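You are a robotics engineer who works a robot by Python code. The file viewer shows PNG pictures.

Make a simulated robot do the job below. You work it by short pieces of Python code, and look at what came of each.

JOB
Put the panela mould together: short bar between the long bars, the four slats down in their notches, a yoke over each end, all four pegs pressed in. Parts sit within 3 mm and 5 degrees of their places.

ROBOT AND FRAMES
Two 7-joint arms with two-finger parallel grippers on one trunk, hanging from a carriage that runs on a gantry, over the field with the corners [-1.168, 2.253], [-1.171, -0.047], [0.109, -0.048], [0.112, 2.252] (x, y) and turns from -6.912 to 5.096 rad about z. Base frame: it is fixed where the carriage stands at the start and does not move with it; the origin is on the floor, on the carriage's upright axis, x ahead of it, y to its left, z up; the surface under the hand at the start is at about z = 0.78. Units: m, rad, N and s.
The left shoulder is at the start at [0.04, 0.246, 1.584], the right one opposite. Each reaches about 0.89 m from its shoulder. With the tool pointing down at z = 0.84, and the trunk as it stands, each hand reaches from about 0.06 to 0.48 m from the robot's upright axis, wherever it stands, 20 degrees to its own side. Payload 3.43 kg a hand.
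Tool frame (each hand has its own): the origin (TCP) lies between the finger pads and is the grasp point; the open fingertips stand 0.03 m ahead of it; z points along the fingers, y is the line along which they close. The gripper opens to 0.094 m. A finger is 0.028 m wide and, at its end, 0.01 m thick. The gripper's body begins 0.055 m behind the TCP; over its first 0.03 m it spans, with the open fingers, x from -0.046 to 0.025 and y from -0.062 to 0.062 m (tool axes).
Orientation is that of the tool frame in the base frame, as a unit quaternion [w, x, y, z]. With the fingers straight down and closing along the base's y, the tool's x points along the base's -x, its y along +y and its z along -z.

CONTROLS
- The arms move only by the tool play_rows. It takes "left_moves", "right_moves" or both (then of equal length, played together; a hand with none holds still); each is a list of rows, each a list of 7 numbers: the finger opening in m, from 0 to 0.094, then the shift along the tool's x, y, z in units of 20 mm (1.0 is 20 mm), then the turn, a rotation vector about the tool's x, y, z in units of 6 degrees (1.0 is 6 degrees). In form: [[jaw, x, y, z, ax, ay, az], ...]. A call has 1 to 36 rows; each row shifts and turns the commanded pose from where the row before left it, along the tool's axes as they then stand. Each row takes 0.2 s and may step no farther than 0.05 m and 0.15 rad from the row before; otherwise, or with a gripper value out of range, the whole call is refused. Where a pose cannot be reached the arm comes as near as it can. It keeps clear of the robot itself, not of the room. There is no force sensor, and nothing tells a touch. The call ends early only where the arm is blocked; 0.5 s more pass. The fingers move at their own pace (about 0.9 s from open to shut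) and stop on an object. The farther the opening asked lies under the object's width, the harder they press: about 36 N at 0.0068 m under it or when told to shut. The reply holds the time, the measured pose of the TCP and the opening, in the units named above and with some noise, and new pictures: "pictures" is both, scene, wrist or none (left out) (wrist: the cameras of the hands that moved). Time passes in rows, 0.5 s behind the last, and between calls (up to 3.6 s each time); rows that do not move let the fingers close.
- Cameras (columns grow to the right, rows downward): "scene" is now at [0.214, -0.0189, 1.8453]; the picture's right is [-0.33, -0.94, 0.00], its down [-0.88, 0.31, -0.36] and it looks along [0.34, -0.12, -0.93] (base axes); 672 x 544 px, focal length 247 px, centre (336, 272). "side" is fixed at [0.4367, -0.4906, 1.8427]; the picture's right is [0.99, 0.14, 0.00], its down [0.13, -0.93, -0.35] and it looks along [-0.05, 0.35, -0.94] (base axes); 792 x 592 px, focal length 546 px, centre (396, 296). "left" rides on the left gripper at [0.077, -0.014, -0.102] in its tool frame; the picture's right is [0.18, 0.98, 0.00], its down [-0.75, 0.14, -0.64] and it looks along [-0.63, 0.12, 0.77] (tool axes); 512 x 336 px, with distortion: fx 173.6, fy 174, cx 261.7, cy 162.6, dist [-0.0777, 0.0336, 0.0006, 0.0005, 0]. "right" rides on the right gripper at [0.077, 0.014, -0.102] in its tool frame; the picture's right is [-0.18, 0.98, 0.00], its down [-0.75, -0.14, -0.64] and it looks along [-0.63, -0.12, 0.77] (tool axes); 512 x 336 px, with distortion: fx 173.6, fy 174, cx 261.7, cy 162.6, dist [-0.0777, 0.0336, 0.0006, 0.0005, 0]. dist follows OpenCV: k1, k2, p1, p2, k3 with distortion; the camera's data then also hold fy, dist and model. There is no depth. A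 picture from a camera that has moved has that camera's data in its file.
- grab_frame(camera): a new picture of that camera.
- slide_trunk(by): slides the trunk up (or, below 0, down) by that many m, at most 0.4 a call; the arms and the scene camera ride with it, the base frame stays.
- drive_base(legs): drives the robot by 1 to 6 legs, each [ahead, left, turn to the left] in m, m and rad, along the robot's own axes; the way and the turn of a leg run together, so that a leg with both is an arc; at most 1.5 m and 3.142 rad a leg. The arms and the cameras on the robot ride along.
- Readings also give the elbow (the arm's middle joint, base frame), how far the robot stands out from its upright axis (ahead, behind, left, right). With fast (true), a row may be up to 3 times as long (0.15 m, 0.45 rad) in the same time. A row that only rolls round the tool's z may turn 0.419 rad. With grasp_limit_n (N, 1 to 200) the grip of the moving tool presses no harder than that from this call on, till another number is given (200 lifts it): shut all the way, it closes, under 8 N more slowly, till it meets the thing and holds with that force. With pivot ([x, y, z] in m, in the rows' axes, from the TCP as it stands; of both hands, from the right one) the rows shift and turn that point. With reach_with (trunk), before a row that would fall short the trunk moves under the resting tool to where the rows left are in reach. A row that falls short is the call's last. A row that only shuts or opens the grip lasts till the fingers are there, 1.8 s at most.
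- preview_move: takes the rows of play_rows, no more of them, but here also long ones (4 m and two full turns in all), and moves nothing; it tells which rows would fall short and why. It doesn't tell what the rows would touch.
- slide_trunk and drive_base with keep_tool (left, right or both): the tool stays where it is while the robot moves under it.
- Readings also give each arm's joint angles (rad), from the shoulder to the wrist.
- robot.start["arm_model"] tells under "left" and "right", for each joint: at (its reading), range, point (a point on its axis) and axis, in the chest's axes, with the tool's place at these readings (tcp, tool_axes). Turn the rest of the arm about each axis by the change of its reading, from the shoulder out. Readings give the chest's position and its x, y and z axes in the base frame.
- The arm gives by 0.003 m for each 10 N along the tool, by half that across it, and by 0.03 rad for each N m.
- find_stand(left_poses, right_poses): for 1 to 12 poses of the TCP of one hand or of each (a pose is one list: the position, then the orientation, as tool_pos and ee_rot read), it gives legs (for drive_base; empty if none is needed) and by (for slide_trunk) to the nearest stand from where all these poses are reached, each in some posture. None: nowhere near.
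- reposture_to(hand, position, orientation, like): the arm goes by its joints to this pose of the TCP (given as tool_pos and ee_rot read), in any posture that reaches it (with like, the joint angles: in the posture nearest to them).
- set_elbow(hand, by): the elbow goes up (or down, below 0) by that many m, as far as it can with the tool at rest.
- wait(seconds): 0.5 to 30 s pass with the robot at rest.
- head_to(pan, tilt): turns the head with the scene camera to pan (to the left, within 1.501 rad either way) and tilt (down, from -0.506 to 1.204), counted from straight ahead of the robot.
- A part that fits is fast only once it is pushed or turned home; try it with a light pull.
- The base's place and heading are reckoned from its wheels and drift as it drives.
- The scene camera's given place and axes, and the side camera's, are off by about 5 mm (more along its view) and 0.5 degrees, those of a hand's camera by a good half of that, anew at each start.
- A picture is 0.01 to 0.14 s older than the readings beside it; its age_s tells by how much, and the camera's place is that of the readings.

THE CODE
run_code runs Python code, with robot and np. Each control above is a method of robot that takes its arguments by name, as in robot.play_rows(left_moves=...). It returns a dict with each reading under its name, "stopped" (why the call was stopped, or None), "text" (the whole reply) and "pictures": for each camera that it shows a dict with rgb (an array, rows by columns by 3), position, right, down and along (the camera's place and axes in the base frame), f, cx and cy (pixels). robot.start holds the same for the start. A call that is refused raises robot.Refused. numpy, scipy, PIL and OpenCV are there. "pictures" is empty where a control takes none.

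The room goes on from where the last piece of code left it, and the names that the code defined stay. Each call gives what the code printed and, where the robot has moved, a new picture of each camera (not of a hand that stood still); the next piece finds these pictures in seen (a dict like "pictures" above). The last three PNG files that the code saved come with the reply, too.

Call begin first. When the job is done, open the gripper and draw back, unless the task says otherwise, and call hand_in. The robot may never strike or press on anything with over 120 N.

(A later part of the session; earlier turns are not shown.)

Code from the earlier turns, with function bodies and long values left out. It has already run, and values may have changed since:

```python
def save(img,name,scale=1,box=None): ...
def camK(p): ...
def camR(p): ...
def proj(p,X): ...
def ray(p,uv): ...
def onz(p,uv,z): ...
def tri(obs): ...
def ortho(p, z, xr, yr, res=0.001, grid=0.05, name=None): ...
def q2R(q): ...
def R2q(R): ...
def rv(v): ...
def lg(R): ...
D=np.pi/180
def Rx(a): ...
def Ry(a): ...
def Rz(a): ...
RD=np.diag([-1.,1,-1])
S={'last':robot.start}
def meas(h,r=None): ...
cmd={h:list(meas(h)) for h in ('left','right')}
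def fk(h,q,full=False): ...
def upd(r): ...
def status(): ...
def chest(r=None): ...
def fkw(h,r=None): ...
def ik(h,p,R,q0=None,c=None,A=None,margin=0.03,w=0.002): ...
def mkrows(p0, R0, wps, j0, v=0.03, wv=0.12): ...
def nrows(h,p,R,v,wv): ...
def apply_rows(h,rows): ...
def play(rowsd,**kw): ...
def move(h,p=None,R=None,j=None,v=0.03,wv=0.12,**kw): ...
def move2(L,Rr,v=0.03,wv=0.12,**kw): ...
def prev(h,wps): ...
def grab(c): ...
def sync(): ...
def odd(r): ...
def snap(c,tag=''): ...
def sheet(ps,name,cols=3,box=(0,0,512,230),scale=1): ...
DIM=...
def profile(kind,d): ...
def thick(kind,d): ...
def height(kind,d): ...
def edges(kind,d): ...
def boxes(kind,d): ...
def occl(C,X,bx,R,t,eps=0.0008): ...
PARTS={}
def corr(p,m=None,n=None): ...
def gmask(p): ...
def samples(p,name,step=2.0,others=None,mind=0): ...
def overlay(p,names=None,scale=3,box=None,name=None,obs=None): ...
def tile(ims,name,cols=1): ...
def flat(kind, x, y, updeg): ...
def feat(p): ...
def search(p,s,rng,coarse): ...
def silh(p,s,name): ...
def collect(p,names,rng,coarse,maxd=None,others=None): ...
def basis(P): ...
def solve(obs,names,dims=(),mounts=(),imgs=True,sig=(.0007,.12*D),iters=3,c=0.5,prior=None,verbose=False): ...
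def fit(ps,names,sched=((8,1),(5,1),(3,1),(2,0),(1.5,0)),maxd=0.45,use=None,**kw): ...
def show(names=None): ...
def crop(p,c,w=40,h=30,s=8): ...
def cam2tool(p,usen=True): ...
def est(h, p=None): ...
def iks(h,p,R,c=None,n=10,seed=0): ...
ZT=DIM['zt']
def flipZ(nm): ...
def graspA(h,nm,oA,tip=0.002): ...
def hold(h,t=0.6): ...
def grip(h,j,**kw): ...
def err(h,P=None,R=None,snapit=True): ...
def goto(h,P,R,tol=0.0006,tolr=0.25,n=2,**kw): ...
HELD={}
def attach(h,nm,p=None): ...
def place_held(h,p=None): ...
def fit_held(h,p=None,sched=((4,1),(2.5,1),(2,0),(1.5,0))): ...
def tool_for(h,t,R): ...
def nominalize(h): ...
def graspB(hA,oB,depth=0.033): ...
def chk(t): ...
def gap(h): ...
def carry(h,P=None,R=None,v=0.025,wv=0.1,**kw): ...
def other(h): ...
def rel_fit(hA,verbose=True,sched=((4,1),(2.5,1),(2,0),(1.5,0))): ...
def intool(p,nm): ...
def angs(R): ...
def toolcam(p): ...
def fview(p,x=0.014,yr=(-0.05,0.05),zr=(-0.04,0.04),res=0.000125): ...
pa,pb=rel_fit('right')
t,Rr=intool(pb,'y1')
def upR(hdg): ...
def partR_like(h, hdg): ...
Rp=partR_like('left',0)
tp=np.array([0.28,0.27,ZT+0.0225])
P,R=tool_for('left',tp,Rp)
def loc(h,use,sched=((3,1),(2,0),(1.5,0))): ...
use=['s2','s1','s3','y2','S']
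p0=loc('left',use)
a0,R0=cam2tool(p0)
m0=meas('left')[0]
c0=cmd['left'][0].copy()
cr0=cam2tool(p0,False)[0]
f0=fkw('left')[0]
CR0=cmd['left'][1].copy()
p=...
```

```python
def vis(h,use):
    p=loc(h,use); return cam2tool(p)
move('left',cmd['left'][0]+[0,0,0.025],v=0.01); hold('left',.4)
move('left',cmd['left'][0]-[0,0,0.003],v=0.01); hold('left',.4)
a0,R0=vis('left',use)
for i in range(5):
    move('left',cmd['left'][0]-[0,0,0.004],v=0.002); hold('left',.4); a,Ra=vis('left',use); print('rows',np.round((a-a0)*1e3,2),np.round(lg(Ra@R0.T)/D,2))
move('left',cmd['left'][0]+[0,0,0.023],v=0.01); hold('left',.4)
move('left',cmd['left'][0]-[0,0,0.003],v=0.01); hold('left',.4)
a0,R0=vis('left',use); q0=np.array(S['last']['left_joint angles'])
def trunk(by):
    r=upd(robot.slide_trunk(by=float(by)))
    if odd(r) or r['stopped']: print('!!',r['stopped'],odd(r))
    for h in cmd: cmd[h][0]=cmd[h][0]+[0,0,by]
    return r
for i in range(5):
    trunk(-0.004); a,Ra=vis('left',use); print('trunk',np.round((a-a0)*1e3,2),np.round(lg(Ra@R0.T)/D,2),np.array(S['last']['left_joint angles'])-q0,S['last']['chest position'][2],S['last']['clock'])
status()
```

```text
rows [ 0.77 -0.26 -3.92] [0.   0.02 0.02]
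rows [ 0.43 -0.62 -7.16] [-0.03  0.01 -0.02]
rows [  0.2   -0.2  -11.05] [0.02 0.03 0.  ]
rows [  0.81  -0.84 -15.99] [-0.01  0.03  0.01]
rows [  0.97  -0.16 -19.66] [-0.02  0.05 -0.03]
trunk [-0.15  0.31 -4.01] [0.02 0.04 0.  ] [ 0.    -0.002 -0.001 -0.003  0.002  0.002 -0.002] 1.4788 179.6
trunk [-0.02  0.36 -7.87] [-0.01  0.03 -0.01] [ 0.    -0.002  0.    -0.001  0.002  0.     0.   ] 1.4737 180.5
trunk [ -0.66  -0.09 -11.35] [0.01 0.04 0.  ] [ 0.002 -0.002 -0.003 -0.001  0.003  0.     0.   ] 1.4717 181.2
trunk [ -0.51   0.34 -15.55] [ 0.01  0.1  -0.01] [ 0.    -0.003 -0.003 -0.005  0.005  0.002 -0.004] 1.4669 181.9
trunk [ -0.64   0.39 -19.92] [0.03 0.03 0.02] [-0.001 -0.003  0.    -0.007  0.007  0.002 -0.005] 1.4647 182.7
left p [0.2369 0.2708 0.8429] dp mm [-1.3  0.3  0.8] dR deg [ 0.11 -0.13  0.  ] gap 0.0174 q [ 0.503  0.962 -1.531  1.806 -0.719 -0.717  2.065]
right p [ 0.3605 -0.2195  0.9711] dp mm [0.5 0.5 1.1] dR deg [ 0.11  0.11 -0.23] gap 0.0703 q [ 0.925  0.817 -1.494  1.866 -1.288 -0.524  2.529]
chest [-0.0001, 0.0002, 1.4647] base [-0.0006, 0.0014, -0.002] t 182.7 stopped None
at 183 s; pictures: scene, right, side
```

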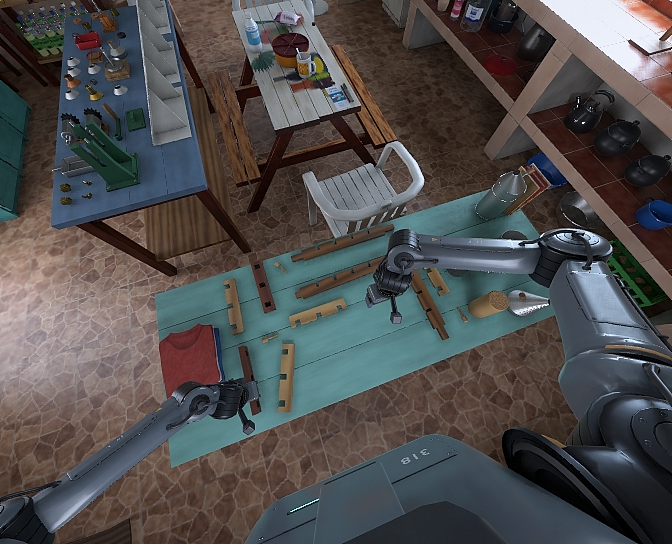

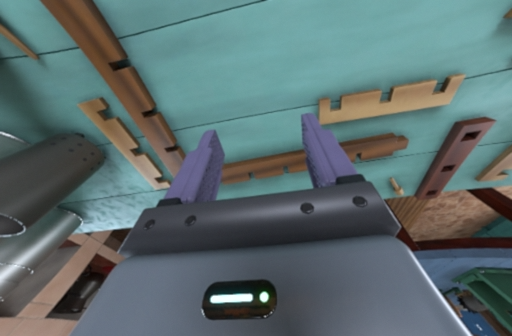

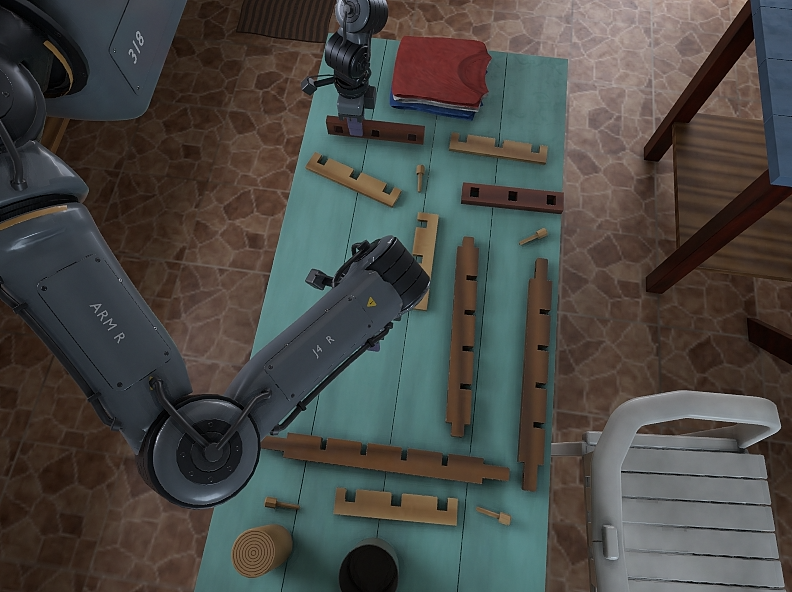

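```python
def heldpose(h,use):
    p=loc(h,use); place_held(h,p); return p
p=heldpose('left',use); show(['y1'])
dz=PARTS['y1']['t'][2]-(ZT+0.0225)
move('left',cmd['left'][0]-[0,0,dz-0.002],v=0.004); hold('left',.4); p=heldpose('left',use); show(['y1'])
dz=PARTS['y1']['t'][2]-(ZT+0.0225)
move('left',cmd['left'][0]-[0,0,dz+0.0003],v=0.002); hold('left',.4); p=heldpose('left',use); show(['y1']); fit_held('left',p); show(['y1'])
def setup(nm):
    P=PARTS[nm]; X=P['R'][:,0]; P['R']=Rz(np.arctan2(X[1],X[0])/D); P['t'][2]=ZT+height(P['k'],DIM)/2; P['mode']='up'
grip('left',0.035); del HELD['left']; setup('y1')
p=loc('left',use); fit([p],['y1'],sched=((3,1),(2,0),(1.5,0)),imgs=False); show(['y1'])
move('left',cmd['left'][0]+[0,0,0.06],v=0.015); hold('left',.4)
p=loc('left',use); fit([p],['y1'],sched=((3,1),(2,0),(1.5,0)),imgs=False); show(['y1'])
overlay(p,name='a.png');
```

```text
y1 free t [278.4 270.5 817.7] X hdg 179.90 Xz 0.05 Yz -0.05 Zz 89.93
y1 free t [278.9 269.8 805.3] X hdg 179.84 Xz 0.28 Yz -0.05 Zz 89.72
y1 free t [279.1 270.  804.3] X hdg 179.93 Xz 0.70 Yz 0.03 Zz 89.30
held y1 (120, np.float64(0.22197763062019088)) t [-41.5  -0.7  27.2] change [ 0.  -0.2  1.2] rot change [0.58 0.24 0.04]
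y1 free t [279.  269.8 803.1] X hdg 179.88 Xz 0.94 Yz 0.61 Zz 88.87
y1 up t [279.5 270.2 802.4] X hdg 179.70 Xz 0.00 Yz 0.00 Zz 90.00
y1 up t [279.3 270.  802.4] X hdg 179.96 Xz 0.00 Yz 0.00 Zz 90.00
at 188 s; pictures: scene, left, side, a.png
```

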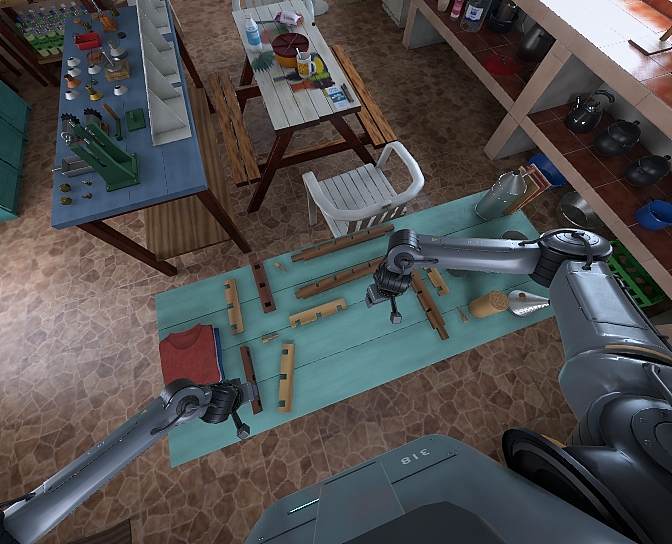

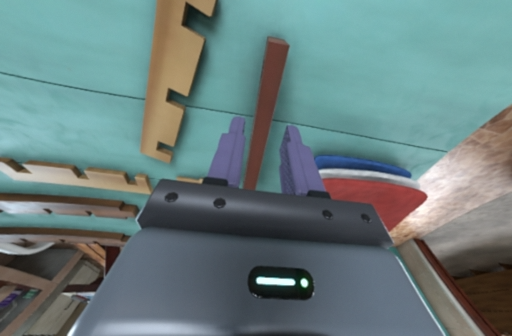

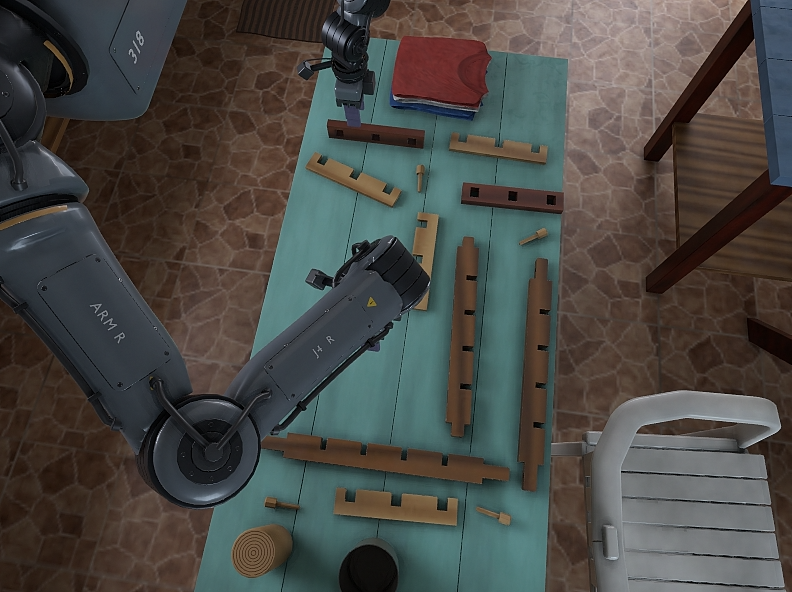

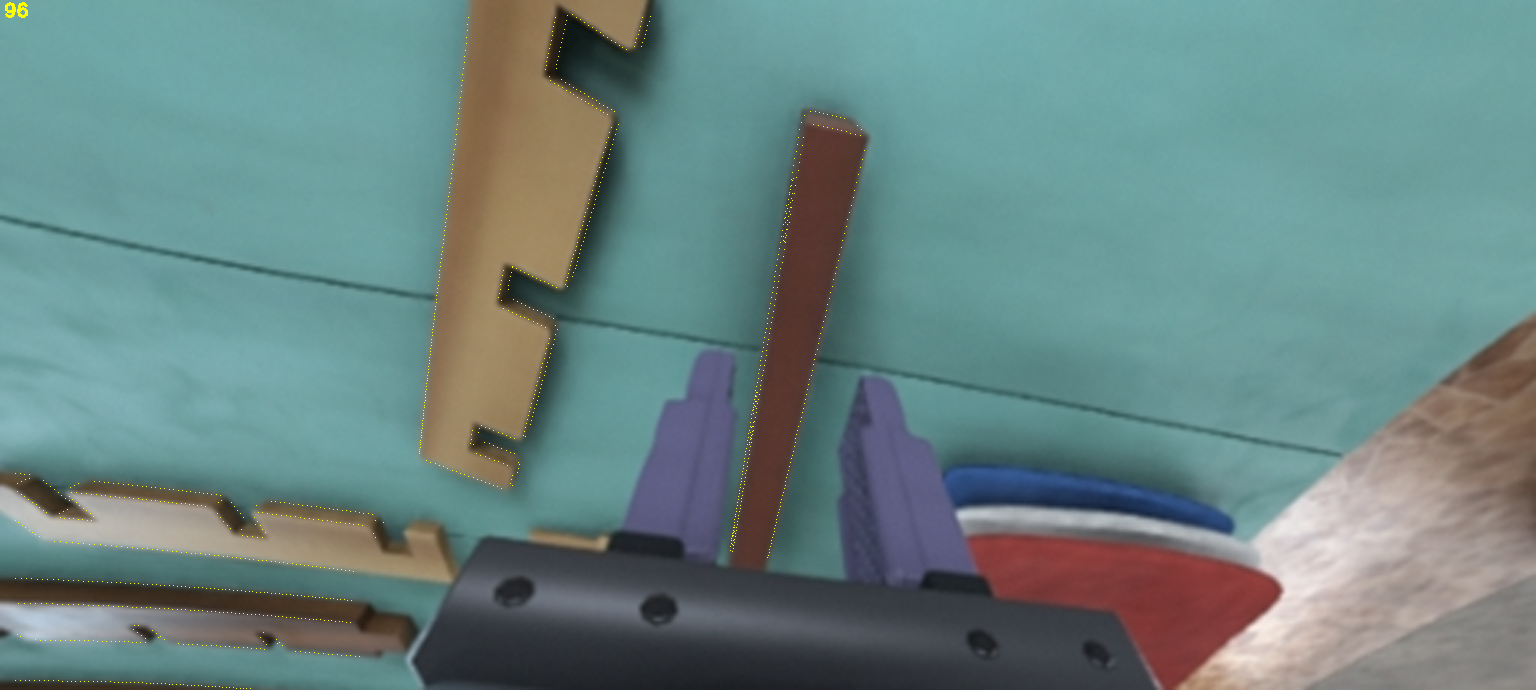

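```python
src4=r'''
def near(h,n=0.42):
    a=cmd[h][0]; held=[H['nm'] for H in HELD.values()]
    return [k for k,P in PARTS.items() if k not in held and P['mode'] in('flat','up','fixed') and np.linalg.norm(P['t'][:2]-a[:2])<n+.1]
def pickA(h,nm,oA,tip=0.002,j=0.066,hover=0.05,dP=np.zeros(3)):
    P,R=graspA(h,nm,oA,tip)
    move(h,P+[0,0,hover],R,j=j); hold(h,.4)
    p=snap(h); fit([p],[nm],use=near(h),sched=((4,1),(3,1),(2,0),(1.5,0))); show([nm]); print('n',np.round(p['n'][:3]*1e3,1),np.round(p['n'][3:]/D,2))
    P,R=graspA(h,nm,oA,tip); P=P-p['n'][:3]*[1,1,0]*.5+dP
    move(h,P+[0,0,0.005],R,v=0.015); hold(h,.4)
    p=loc(h,near(h)); a,Ra=cam2tool(p); P,R=graspA(h,nm,oA,tip); e=a-(P+dP+[0,0,0.005]); w=lg(Ra@R.T); print('at +5mm: err',np.round(e*1e3,1),np.round(w/D,2))
    move(h,cmd[h][0]-e-[0,0,0.005],rv(-w*.8)@cmd[h][1],v=0.003); hold(h,.4)
    p=loc(h,near(h)); a,Ra=cam2tool(p); print('down: err',np.round((a-P-dP)*1e3,1),np.round(lg(Ra@R.T)/D,2))
    grip(h,0.0); hold(h,.4); print('gap',gap(h))
    use=[k for k in near(h) if k!=nm]; p=loc(h,use); fit([p],[nm],sched=((3,1),(2,0),(1.5,0)),imgs=False)
    t,Rr=intool(p,nm); HELD[h]=dict(nm=nm,t=t,R=Rr); PARTS[nm]['mode']='free'; print('in tool',np.round(t*1e3,1),angs(Rr))
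    carry(h,cmd[h][0]+[0,0,0.01],v=0.004); hold(h,.6)
    p=snap(h); place_held(h,p); old=dict(HELD[h]); fit_held(h,p); return p,old
'''
exec(src4)
move('left',[0.32,0.18,0.99],RD,j=0.045)
trunk(-0.04)
move('right',[0.44,-0.38,0.92],RD)
p,old=pickA('right','L1',-0.058); status()
overlay(p,name='a.png');
```

```text
L1 flat t [ 399.5 -424.9  788.7] X hdg -179.41 Xz 0.00 Yz 90.00 Zz 0.00
n [0.5 0.2 0.2] [-0.05 -0.02 -0.1 ]
at +5mm: err [-2.1  1.   0.3] [ 0.08 -0.03 -0.4 ]
down: err [-0.2  0.8 -0.1] [ 0.07 -0.05  0.1 ]
gap 0.0446
in tool [57.9 -0.8 23.4] [0.09 0.   0.18]
held L1 (143, np.float64(0.14787335831567108)) t [57.4 -1.  24.2] change [-0.5 -0.2  0.8] rot change [ 1.59 -0.44 -0.03]
left p [0.3177 0.1775 0.9515] dp mm [-2.3 -2.5  1.5] dR deg [ 0.   -0.11  0.  ] gap 0.0458 q [ 0.981  0.749 -1.578  2.021 -1.372 -0.565  2.786]
right p [ 0.4573 -0.4242  0.8221] dp mm [-2.1  1.2  0.2] dR deg [-0.05  0.09 -0.11] gap 0.0446 q [ 0.871  0.824 -1.51   1.063 -0.939 -0.178  1.721]
chest [-0.0012, 0.0001, 1.4238] base [-0.0006, 0.0014, -0.002] t 200.6 stopped None
at 201 s; pictures: scene, right, left, side, a.png
```

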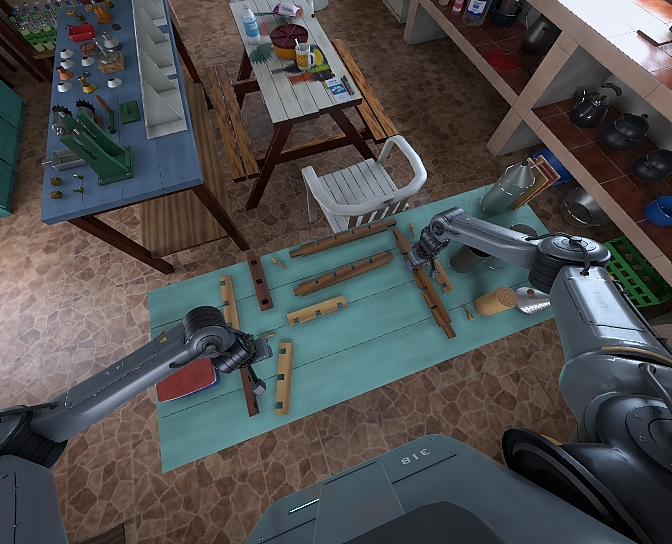

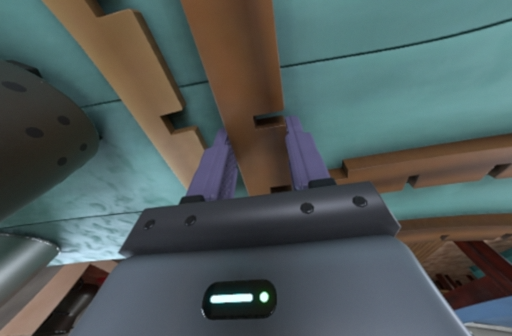

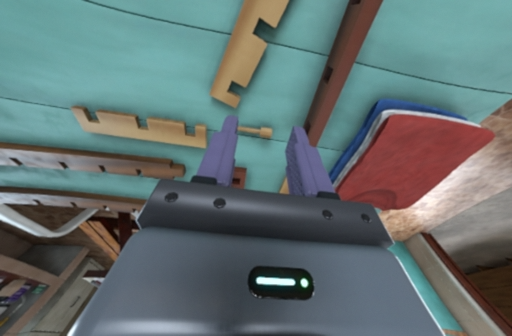

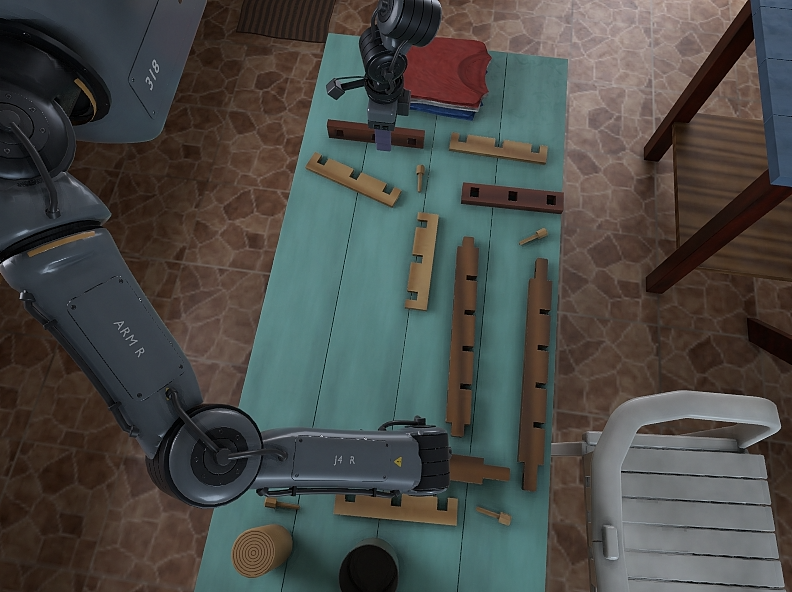

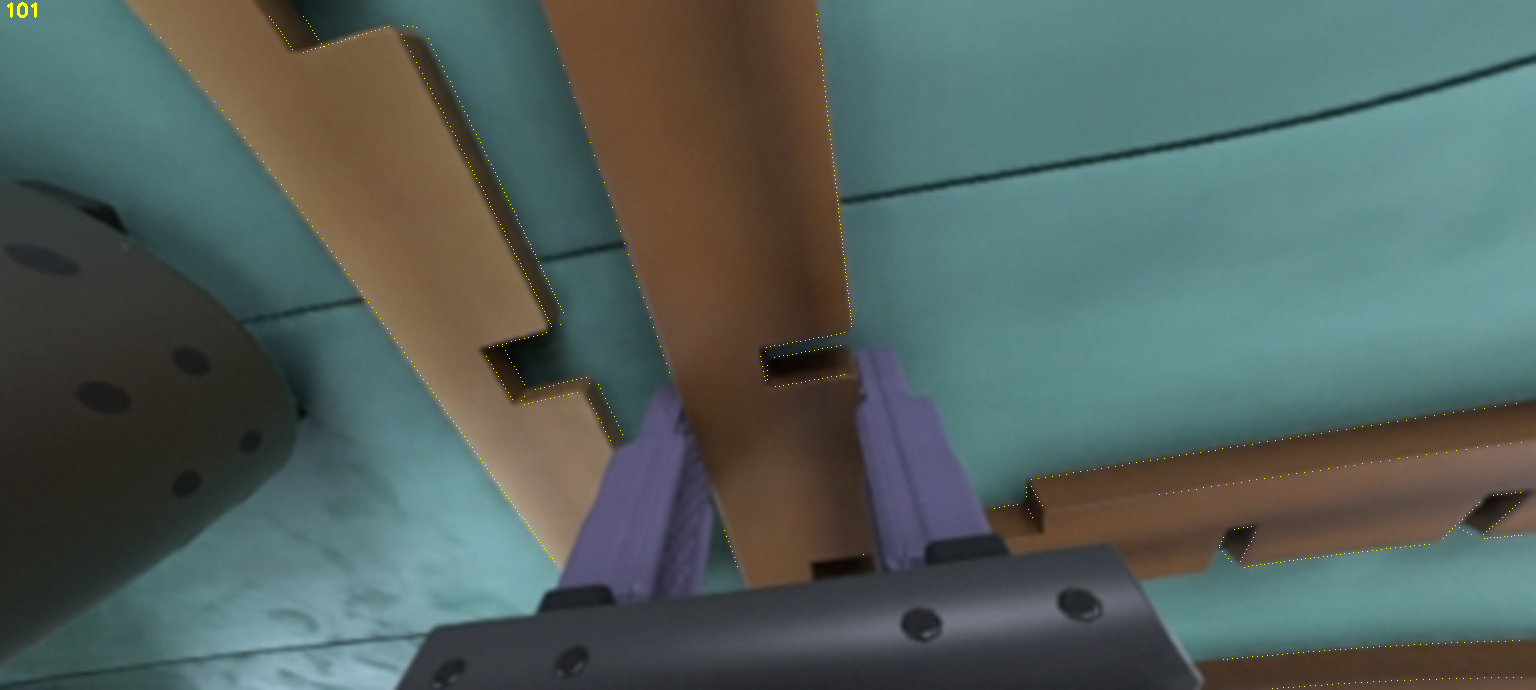

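```python
src5=r'''
def to_handover(hA,oB,Hc=np.array([0.37,-0.02,0.94]),via=None,depth=0.026,jB=0.042):
    hB=other(hA); nominalize(hA)
    RA=Rx(45 if hA=='right' else -45)@RD; PA=Hc-RA@HELD[hA]['t']
    if via is not None: carry(hA,*via)
    carry(hA,PA,RA); hold(hA,.4)
    place_held(hA); PB,RB=graspB(hA,oB,depth)
    move(hB,PB-RB[:,2]*0.06,RB,j=jB); hold(hB,.4)
    pa,pb=rel_fit(hA); nm=HELD[hA]['nm']
    for p in (pa,pb): t,Rr=intool(p,nm); print(p['cam'],np.round(t*1e3,1),angs(Rr))
    return pa,pb
def take(hA,pa,pb,oB,depth=0.026):
    hB=other(hA); nm=HELD[hA]['nm']
    t,Rr=intool(pa,nm); HELD[hA].update(t=t,R=Rr); nominalize(hA); place_held(hA,pa)
    def corr_move(pb,back):
        PB,RB=graspB(hA,oB,depth); a,Rb=cam2tool(pb); w=lg(RB@Rb.T)
        if np.linalg.norm(w)>4*D: raise RuntimeError('turn too large')
        move(hB,cmd[hB][0]+PB-RB[:,2]*back-a,rv(w)@cmd[hB][1],v=0.012); hold(hB,.4)
    corr_move(pb,0.002)
    pa,pb=rel_fit(hA,False); t,Rr=intool(pb,nm); print('B before',np.round(t*1e3,1),angs(Rr))
    place_held(hA,pa); corr_move(pb,0)
    grip(hB,0.0); hold(hB,.4); print('gaps A,B',gap(hA),gap(hB))
    pa,pb=rel_fit(hA,False); t,Rr=intool(pb,nm); print('B closed',np.round(t*1e3,1),angs(Rr))
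    T=thick(PARTS[nm]['k'],DIM); assert T-0.003<gap(hB)<T+0.0018
    HELD[hB]=dict(nm=nm,t=t,R=Rr); del HELD[hA]; g=gap(hB)
    grip(hA,0.07); move(hA,cmd[hA][0]-cmd[hA][1][:,2]*0.06,v=0.015); assert abs(gap(hB)-g)<0.002
    return pa,pb
'''
exec(src5)
carry('right',cmd['right'][0]+[0,0,0.03],v=0.01); hold('right',.4); fit_held('right')
carry('right',cmd['right'][0]+[0,0.05,0.04],v=0.015); fit_held('right')
pa,pb=to_handover('right',0.0,via=([0.43,-0.2,0.93],RD)); status()
tile([overlay(pb,['L1']),overlay(pa,['L1'])],'a.png')
```

```text
held L1 (139, np.float64(0.15794715014158367)) t [57.5 -0.9 24.2] change [0.1 0.1 0. ] rot change [ 0.18 -0.6  -0.09]
held L1 (144, np.float64(0.125850751594205)) t [57.1 -0.8 24.9] change [-0.4  0.2  0.7] rot change [-0.71  1.34 -0.13]
two-view (372, np.float64(0.19103713834180858)) n [-0.1  0.3 -0.1] [ 0.1 -0.3  0.1]
right [57.8 -0.7 24. ] [-0.18 -0.05  0.09]
left [-1.5 -0.6 88. ] [-0.11  0.13  0.19]
left p [0.3676 0.0409 1.0027] dp mm [-1.5 -1.7  1.1] dR deg [ 0.14  0.05 -0.01] gap 0.0425 q [ 0.824  0.819 -1.388  1.941 -0.73  -0.087  2.36 ]
right p [ 0.4269 -0.0363  0.9582] dp mm [-0.2  0.8  0. ] dR deg [-0.08  0.11  0.04] gap 0.0446 q [ 0.782  0.668 -1.307  1.628 -0.785  0.003  2.199]
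chest [-0.0014, 0.001, 1.4216] base [-0.0006, 0.0014, -0.002] t 210.9 stopped None
at 211 s; pictures: scene, right, left, side, a.png
```

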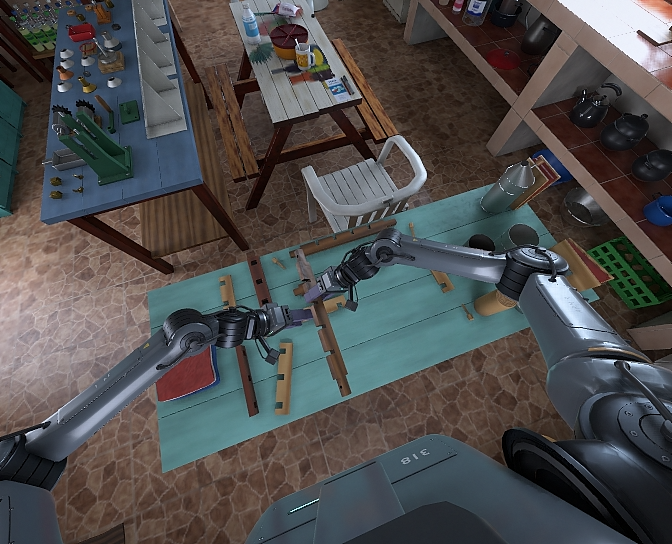

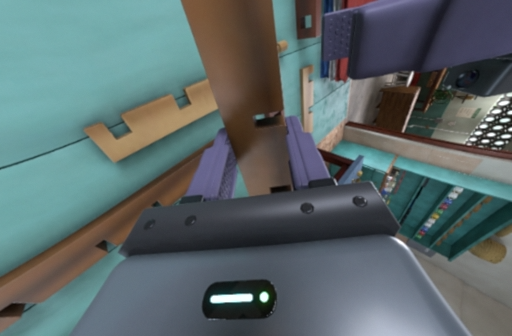

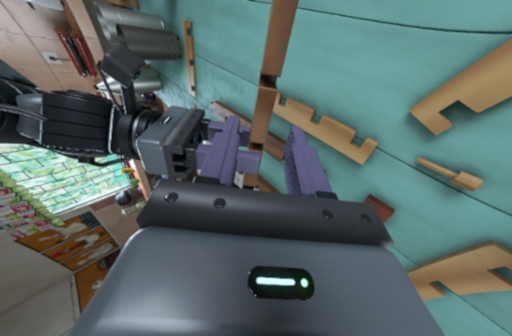

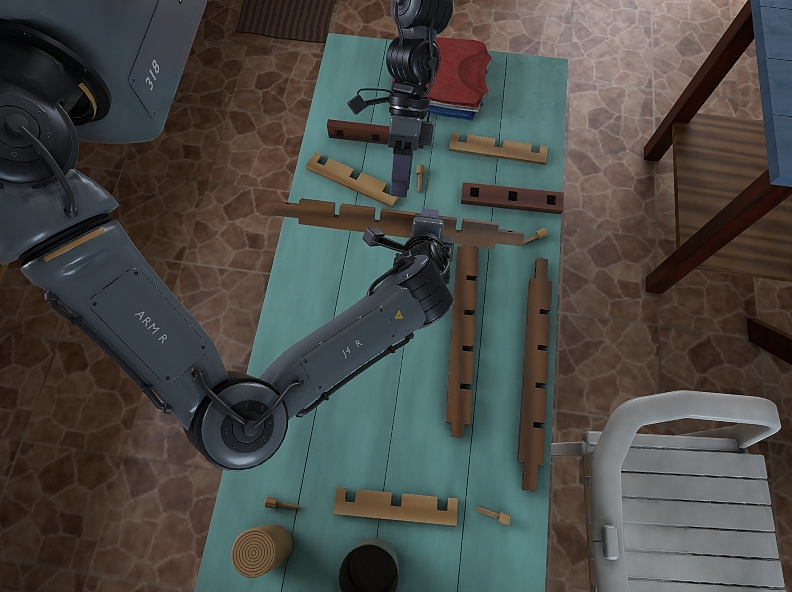

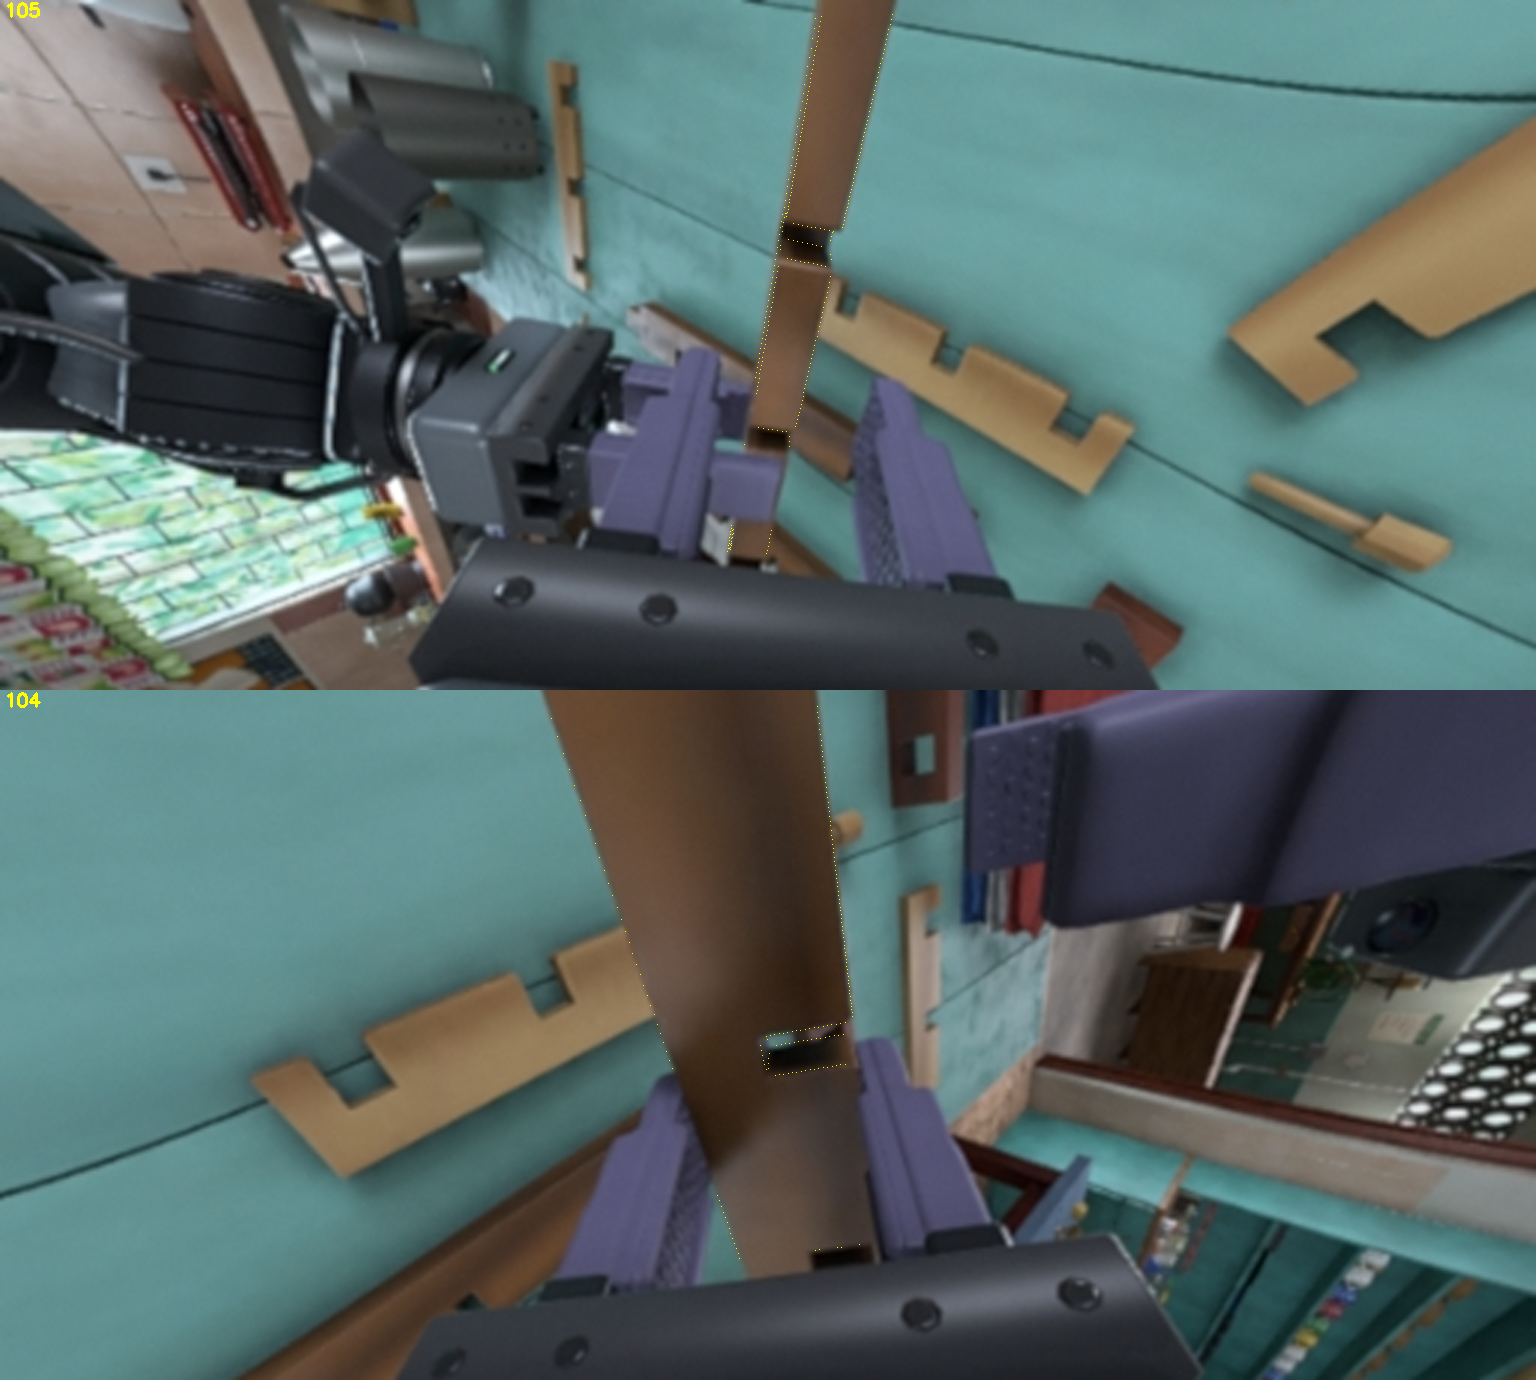

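```python
pa,pb=take('right',pa,pb,0.0)
move('right',[0.38,-0.33,1.0],RD)
nominalize('left')
carry('left',[0.33,-0.02,0.93],RD)
M=np.array([0.265,-0.145]); RL=Rz(-90)@RD
print(prev('left',[([0.25,-0.08,0.90],RL),([M[0]-0.083,M[1],0.86],RL),([M[0]-0.083,M[1],0.83],RL)]))
carry('left',[0.25,-0.08,0.90],RL); carry('left',[M[0]-0.083,M[1],0.86],RL); hold('left',.4); status()
p=heldpose('left',near('left')); show(['L1']); overlay(p,name='a.png');
```

```text
B before [ 0.7  1.3 25.9] [-3.58  0.36  0.23]
gaps A,B 0.0446 0.0177
B closed [ 1.1 -0.4 25.3] [-0.11  0.05 -0.08]
every row is in reach
left p [ 0.1796 -0.1455  0.8615] dp mm [-2.4 -0.5  1.5] dR deg [-0.08 -0.24  0.16] gap 0.0177 q [ 0.916 -0.337 -2.032  1.319 -1.203 -0.543  1.703]
right p [ 0.3799 -0.3291  1.0037] dp mm [-0.1  0.9  3.7] dR deg [-0.23  0.   -0.23] gap 0.0704 q [ 1.065  1.114 -1.445  1.958 -1.342 -0.328  2.368]
chest [-0.0001, 0.0013, 1.4228] base [-0.0006, 0.0014, -0.002] t 227.8 stopped None
L1 free t [ 178.9 -143.9  835.4] X hdg 90.14 Xz 0.04 Yz -0.08 Zz 89.90
at 228 s; pictures: scene, right, left, side, a.png
```

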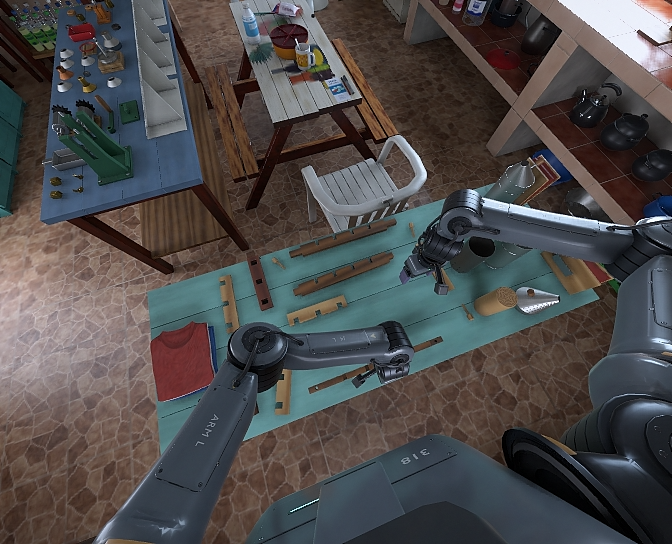

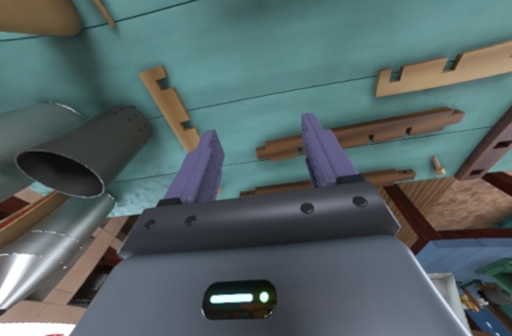

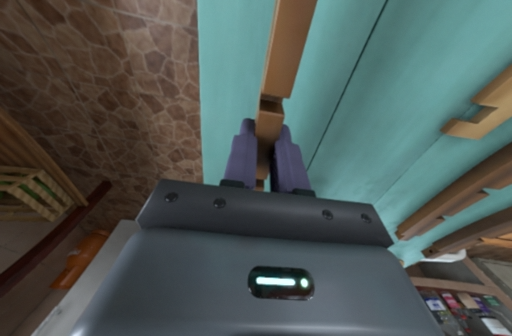

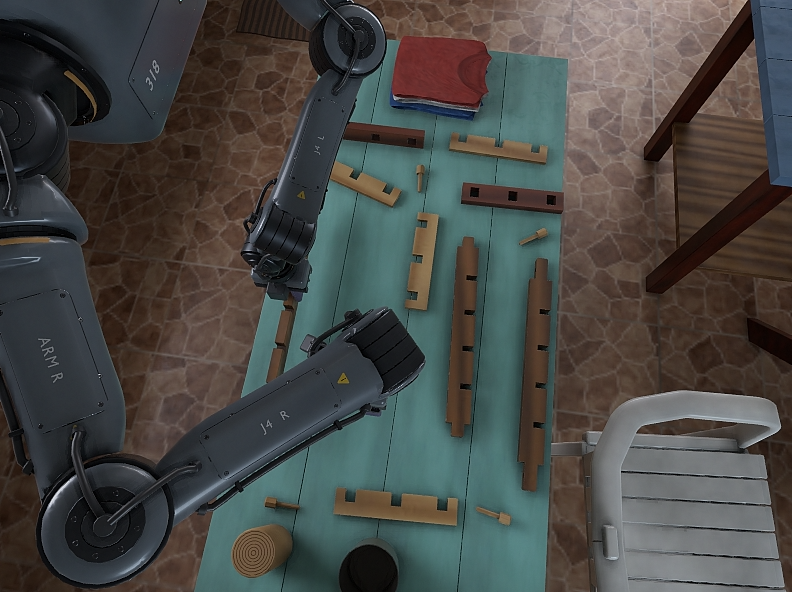

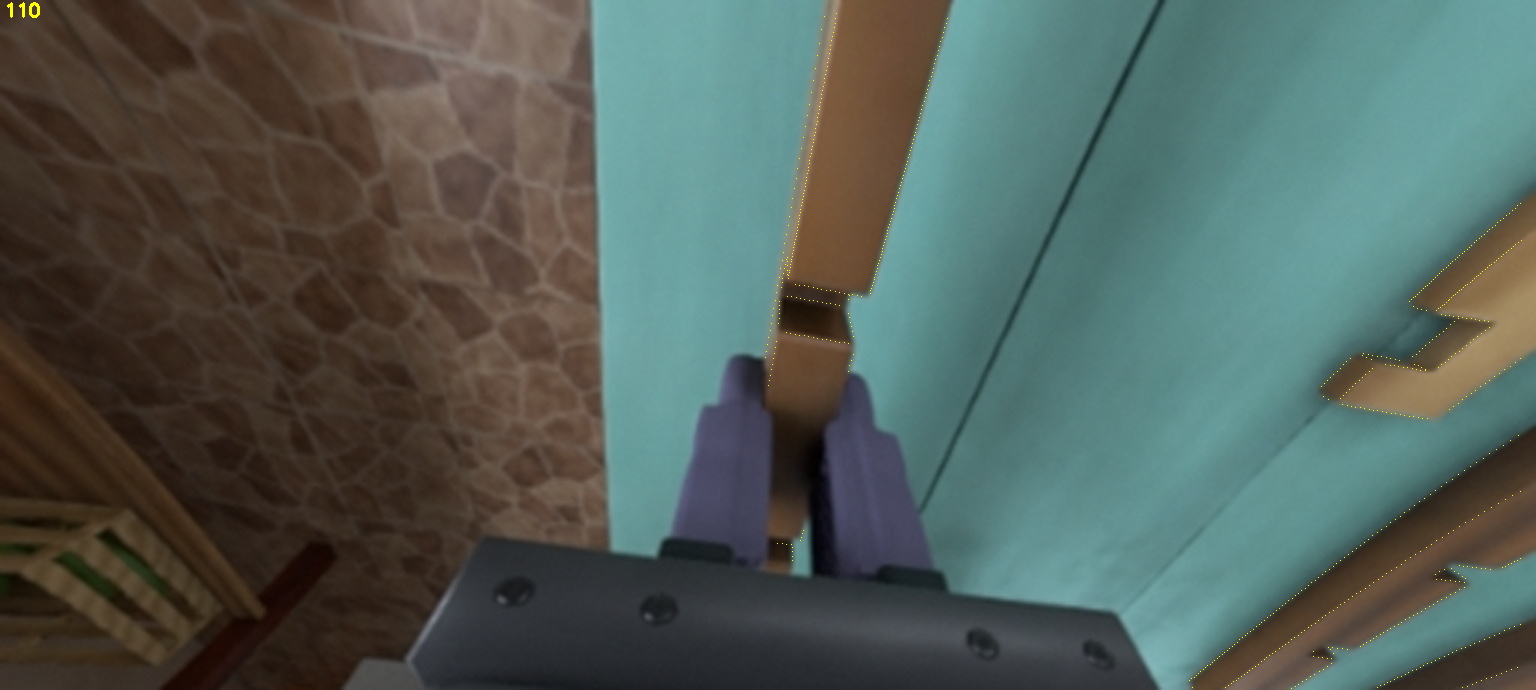

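```python
def servo_to(h,t,Rp,use,gain=1.0,v=0.01,rot=True):
    p=heldpose(h,use); P=PARTS[HELD[h]['nm']]; w=lg(Rp@P['R'].T)*gain*rot; d=(np.array(t)-P['t'])*gain
    a=cmd[h][0]; c=a+cmd[h][1]@HELD[h]['t']
    carry(h,c+d+rv(w)@(a-c),rv(w)@cmd[h][1],v=v); hold(h,.4)
    return heldpose(h,use)
use=near('left'); Rp=partR_like('left',90); zc=ZT+0.0225
servo_to('left',[0.182,-0.145,zc+0.006],Rp,use); show(['L1'])
servo_to('left',[0.182,-0.145,zc+0.001],Rp,use,v=0.003); show(['L1'])
dz=PARTS['L1']['t'][2]-zc
move('left',cmd['left'][0]-[0,0,dz+0.0005],v=0.002); hold('left',.4); p=heldpose('left',use); show(['L1'])
grip('left',0.036); del HELD['left']; setup('L1')
move('left',cmd['left'][0]+[0,0,0.05],v=0.012); hold('left',.4)
p=snap('left'); fit([p],['L1'],use=near('left'),sched=((3,1),(2,0),(1.5,0))); show(['L1'])
overlay(p,name='a.png'); status()
```

```text
L1 free t [ 182.9 -145.9  807.3] X hdg 89.74 Xz 0.11 Yz -0.05 Zz 89.88
L1 free t [ 182.8 -144.2  804.2] X hdg 90.17 Xz 0.13 Yz -0.02 Zz 89.86
L1 free t [ 183.4 -144.6  804.1] X hdg 90.12 Xz 0.04 Yz 0.03 Zz 89.95
L1 up t [ 182.7 -145.4  802.6] X hdg 90.12 Xz 0.00 Yz 0.00 Zz 90.00
left p [ 0.182  -0.1456  0.8781] dp mm [-2.4 -0.6  0.7] dR deg [ 0.17 -0.11  0.06] gap 0.0356 q [ 0.853 -0.29  -1.894  1.342 -1.316 -0.644  1.665]
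right p [ 0.3798 -0.3291  1.0037] dp mm [-0.2  0.9  3.7] dR deg [-0.23  0.   -0.23] gap 0.0704 q [ 1.065  1.114 -1.445  1.958 -1.342 -0.328  2.368]
chest [-0.0001, 0.0013, 1.4226] base [-0.0006, 0.0014, -0.002] t 234.4 stopped None
at 234 s; pictures: scene, left, side, a.png
```

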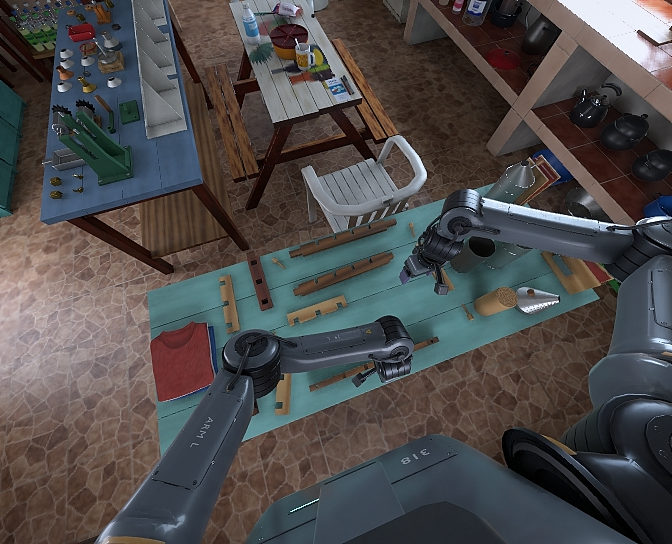

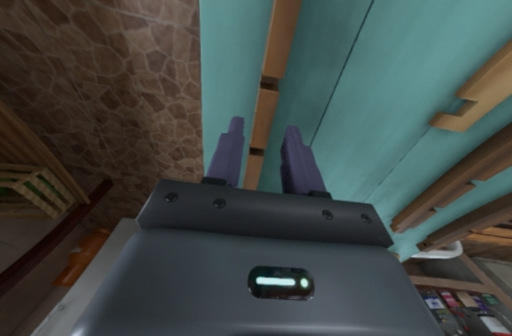

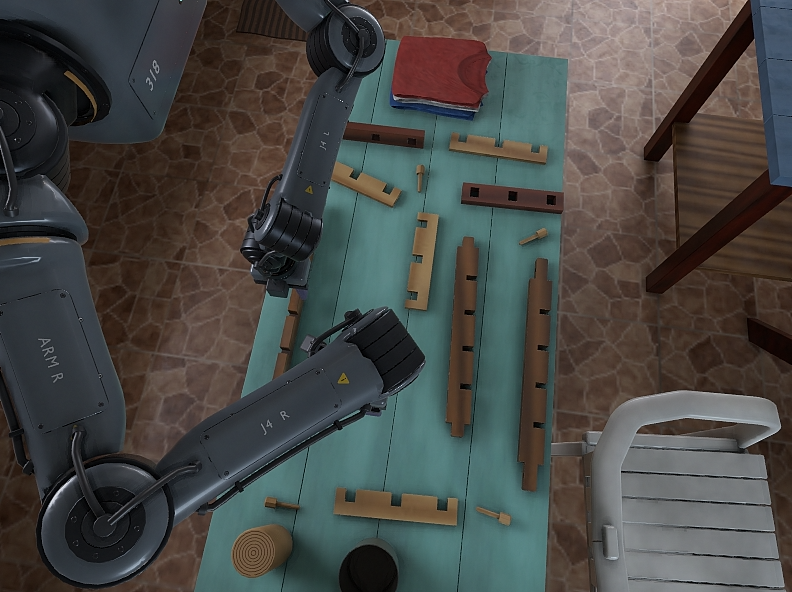

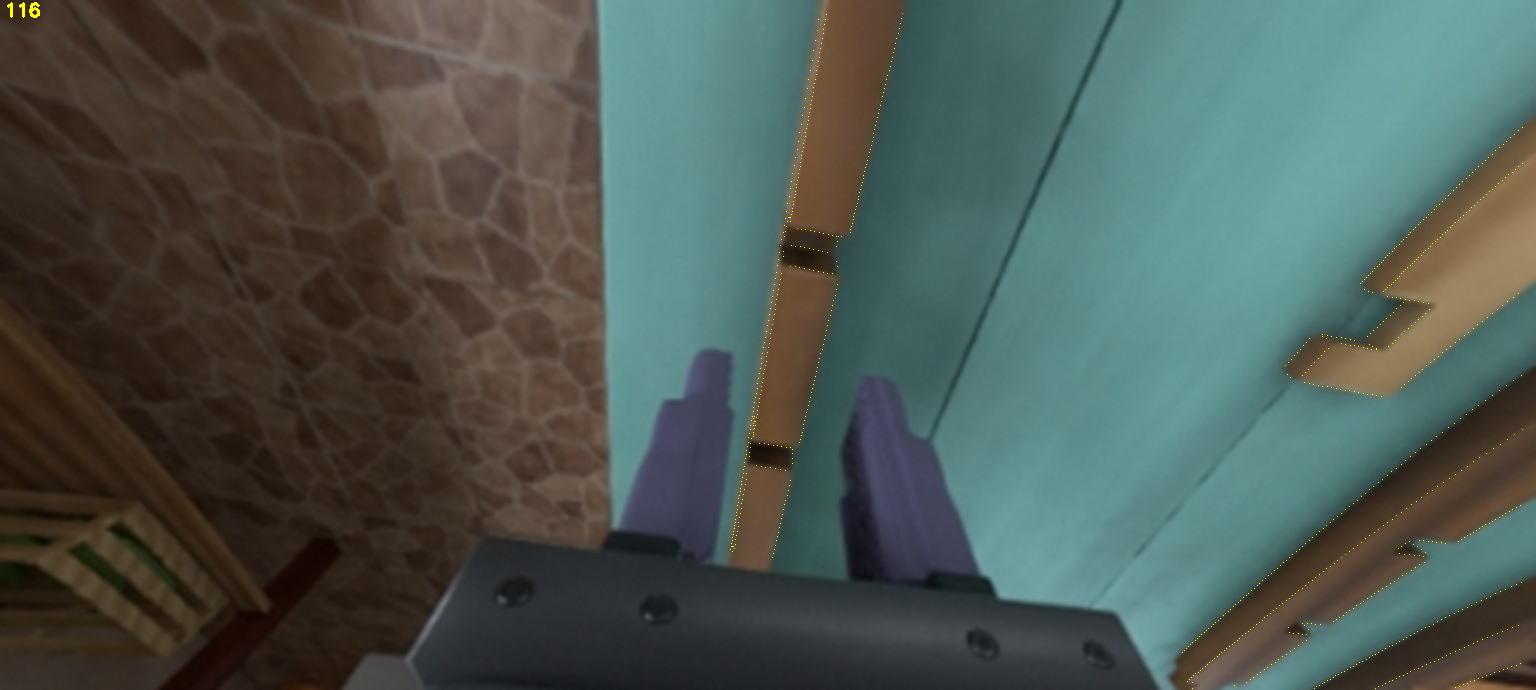

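```python
V=[p]
move('left',[0.22,-0.05,0.90],Rz(-90)@RD); hold('left',.4); V.append(snap('left'))
move('left',[0.23,0.02,0.90],Rz(-45)@RD); hold('left',.4); V.append(snap('left'))
move('left',[0.24,0.0,0.90],RD); hold('left',.4); V.append(snap('left'))
move('left',[0.32,0.18,0.97],RD,j=0.045)
move('right',[0.25,-0.28,0.90],RD); hold('right',.4); V.append(snap('right'))
move('right',[0.25,-0.15,0.90],RD); hold('right',.4); V.append(snap('right'))
print(fit(V,['L1'],use=list(PARTS),sched=((3,1),(2,0),(1.5,0)))); show(['L1'])
P,R=graspA('right','S',-0.058); print(P,R[:,0])
print(prev('right',[([0.4,-0.2,0.9],RD),(P+[0,0,0.05],R),(P,R)])); status()
tile([overlay(V[3]),overlay(V[4])],'a.png')
```

```text
!! None ['left hand out of reach, approached as far as the arm can: row 7 (row 7: joint 5, 7 at its end (1 is at the shoulder); short by 0.003 m and 0.122 rad)']
Traceback (most recent call last):
  File "code33", line 5, in <module>
    move('left',[0.24,0.0,0.90],RD); hold('left',.4); V.append(snap('left'))
    ~~~~^^^^^^^^^^^^^^^^^^^^^^^^^^^
  File "code4", line 55, in move
    return play({h:mkrows(*cmd[h],[(p,R,j)],j,v,wv)},**kw)
  File "code4", line 51, in play
    raise RuntimeError('stopped')
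RuntimeError: stopped
at 240 s; pictures: scene, left, side
```

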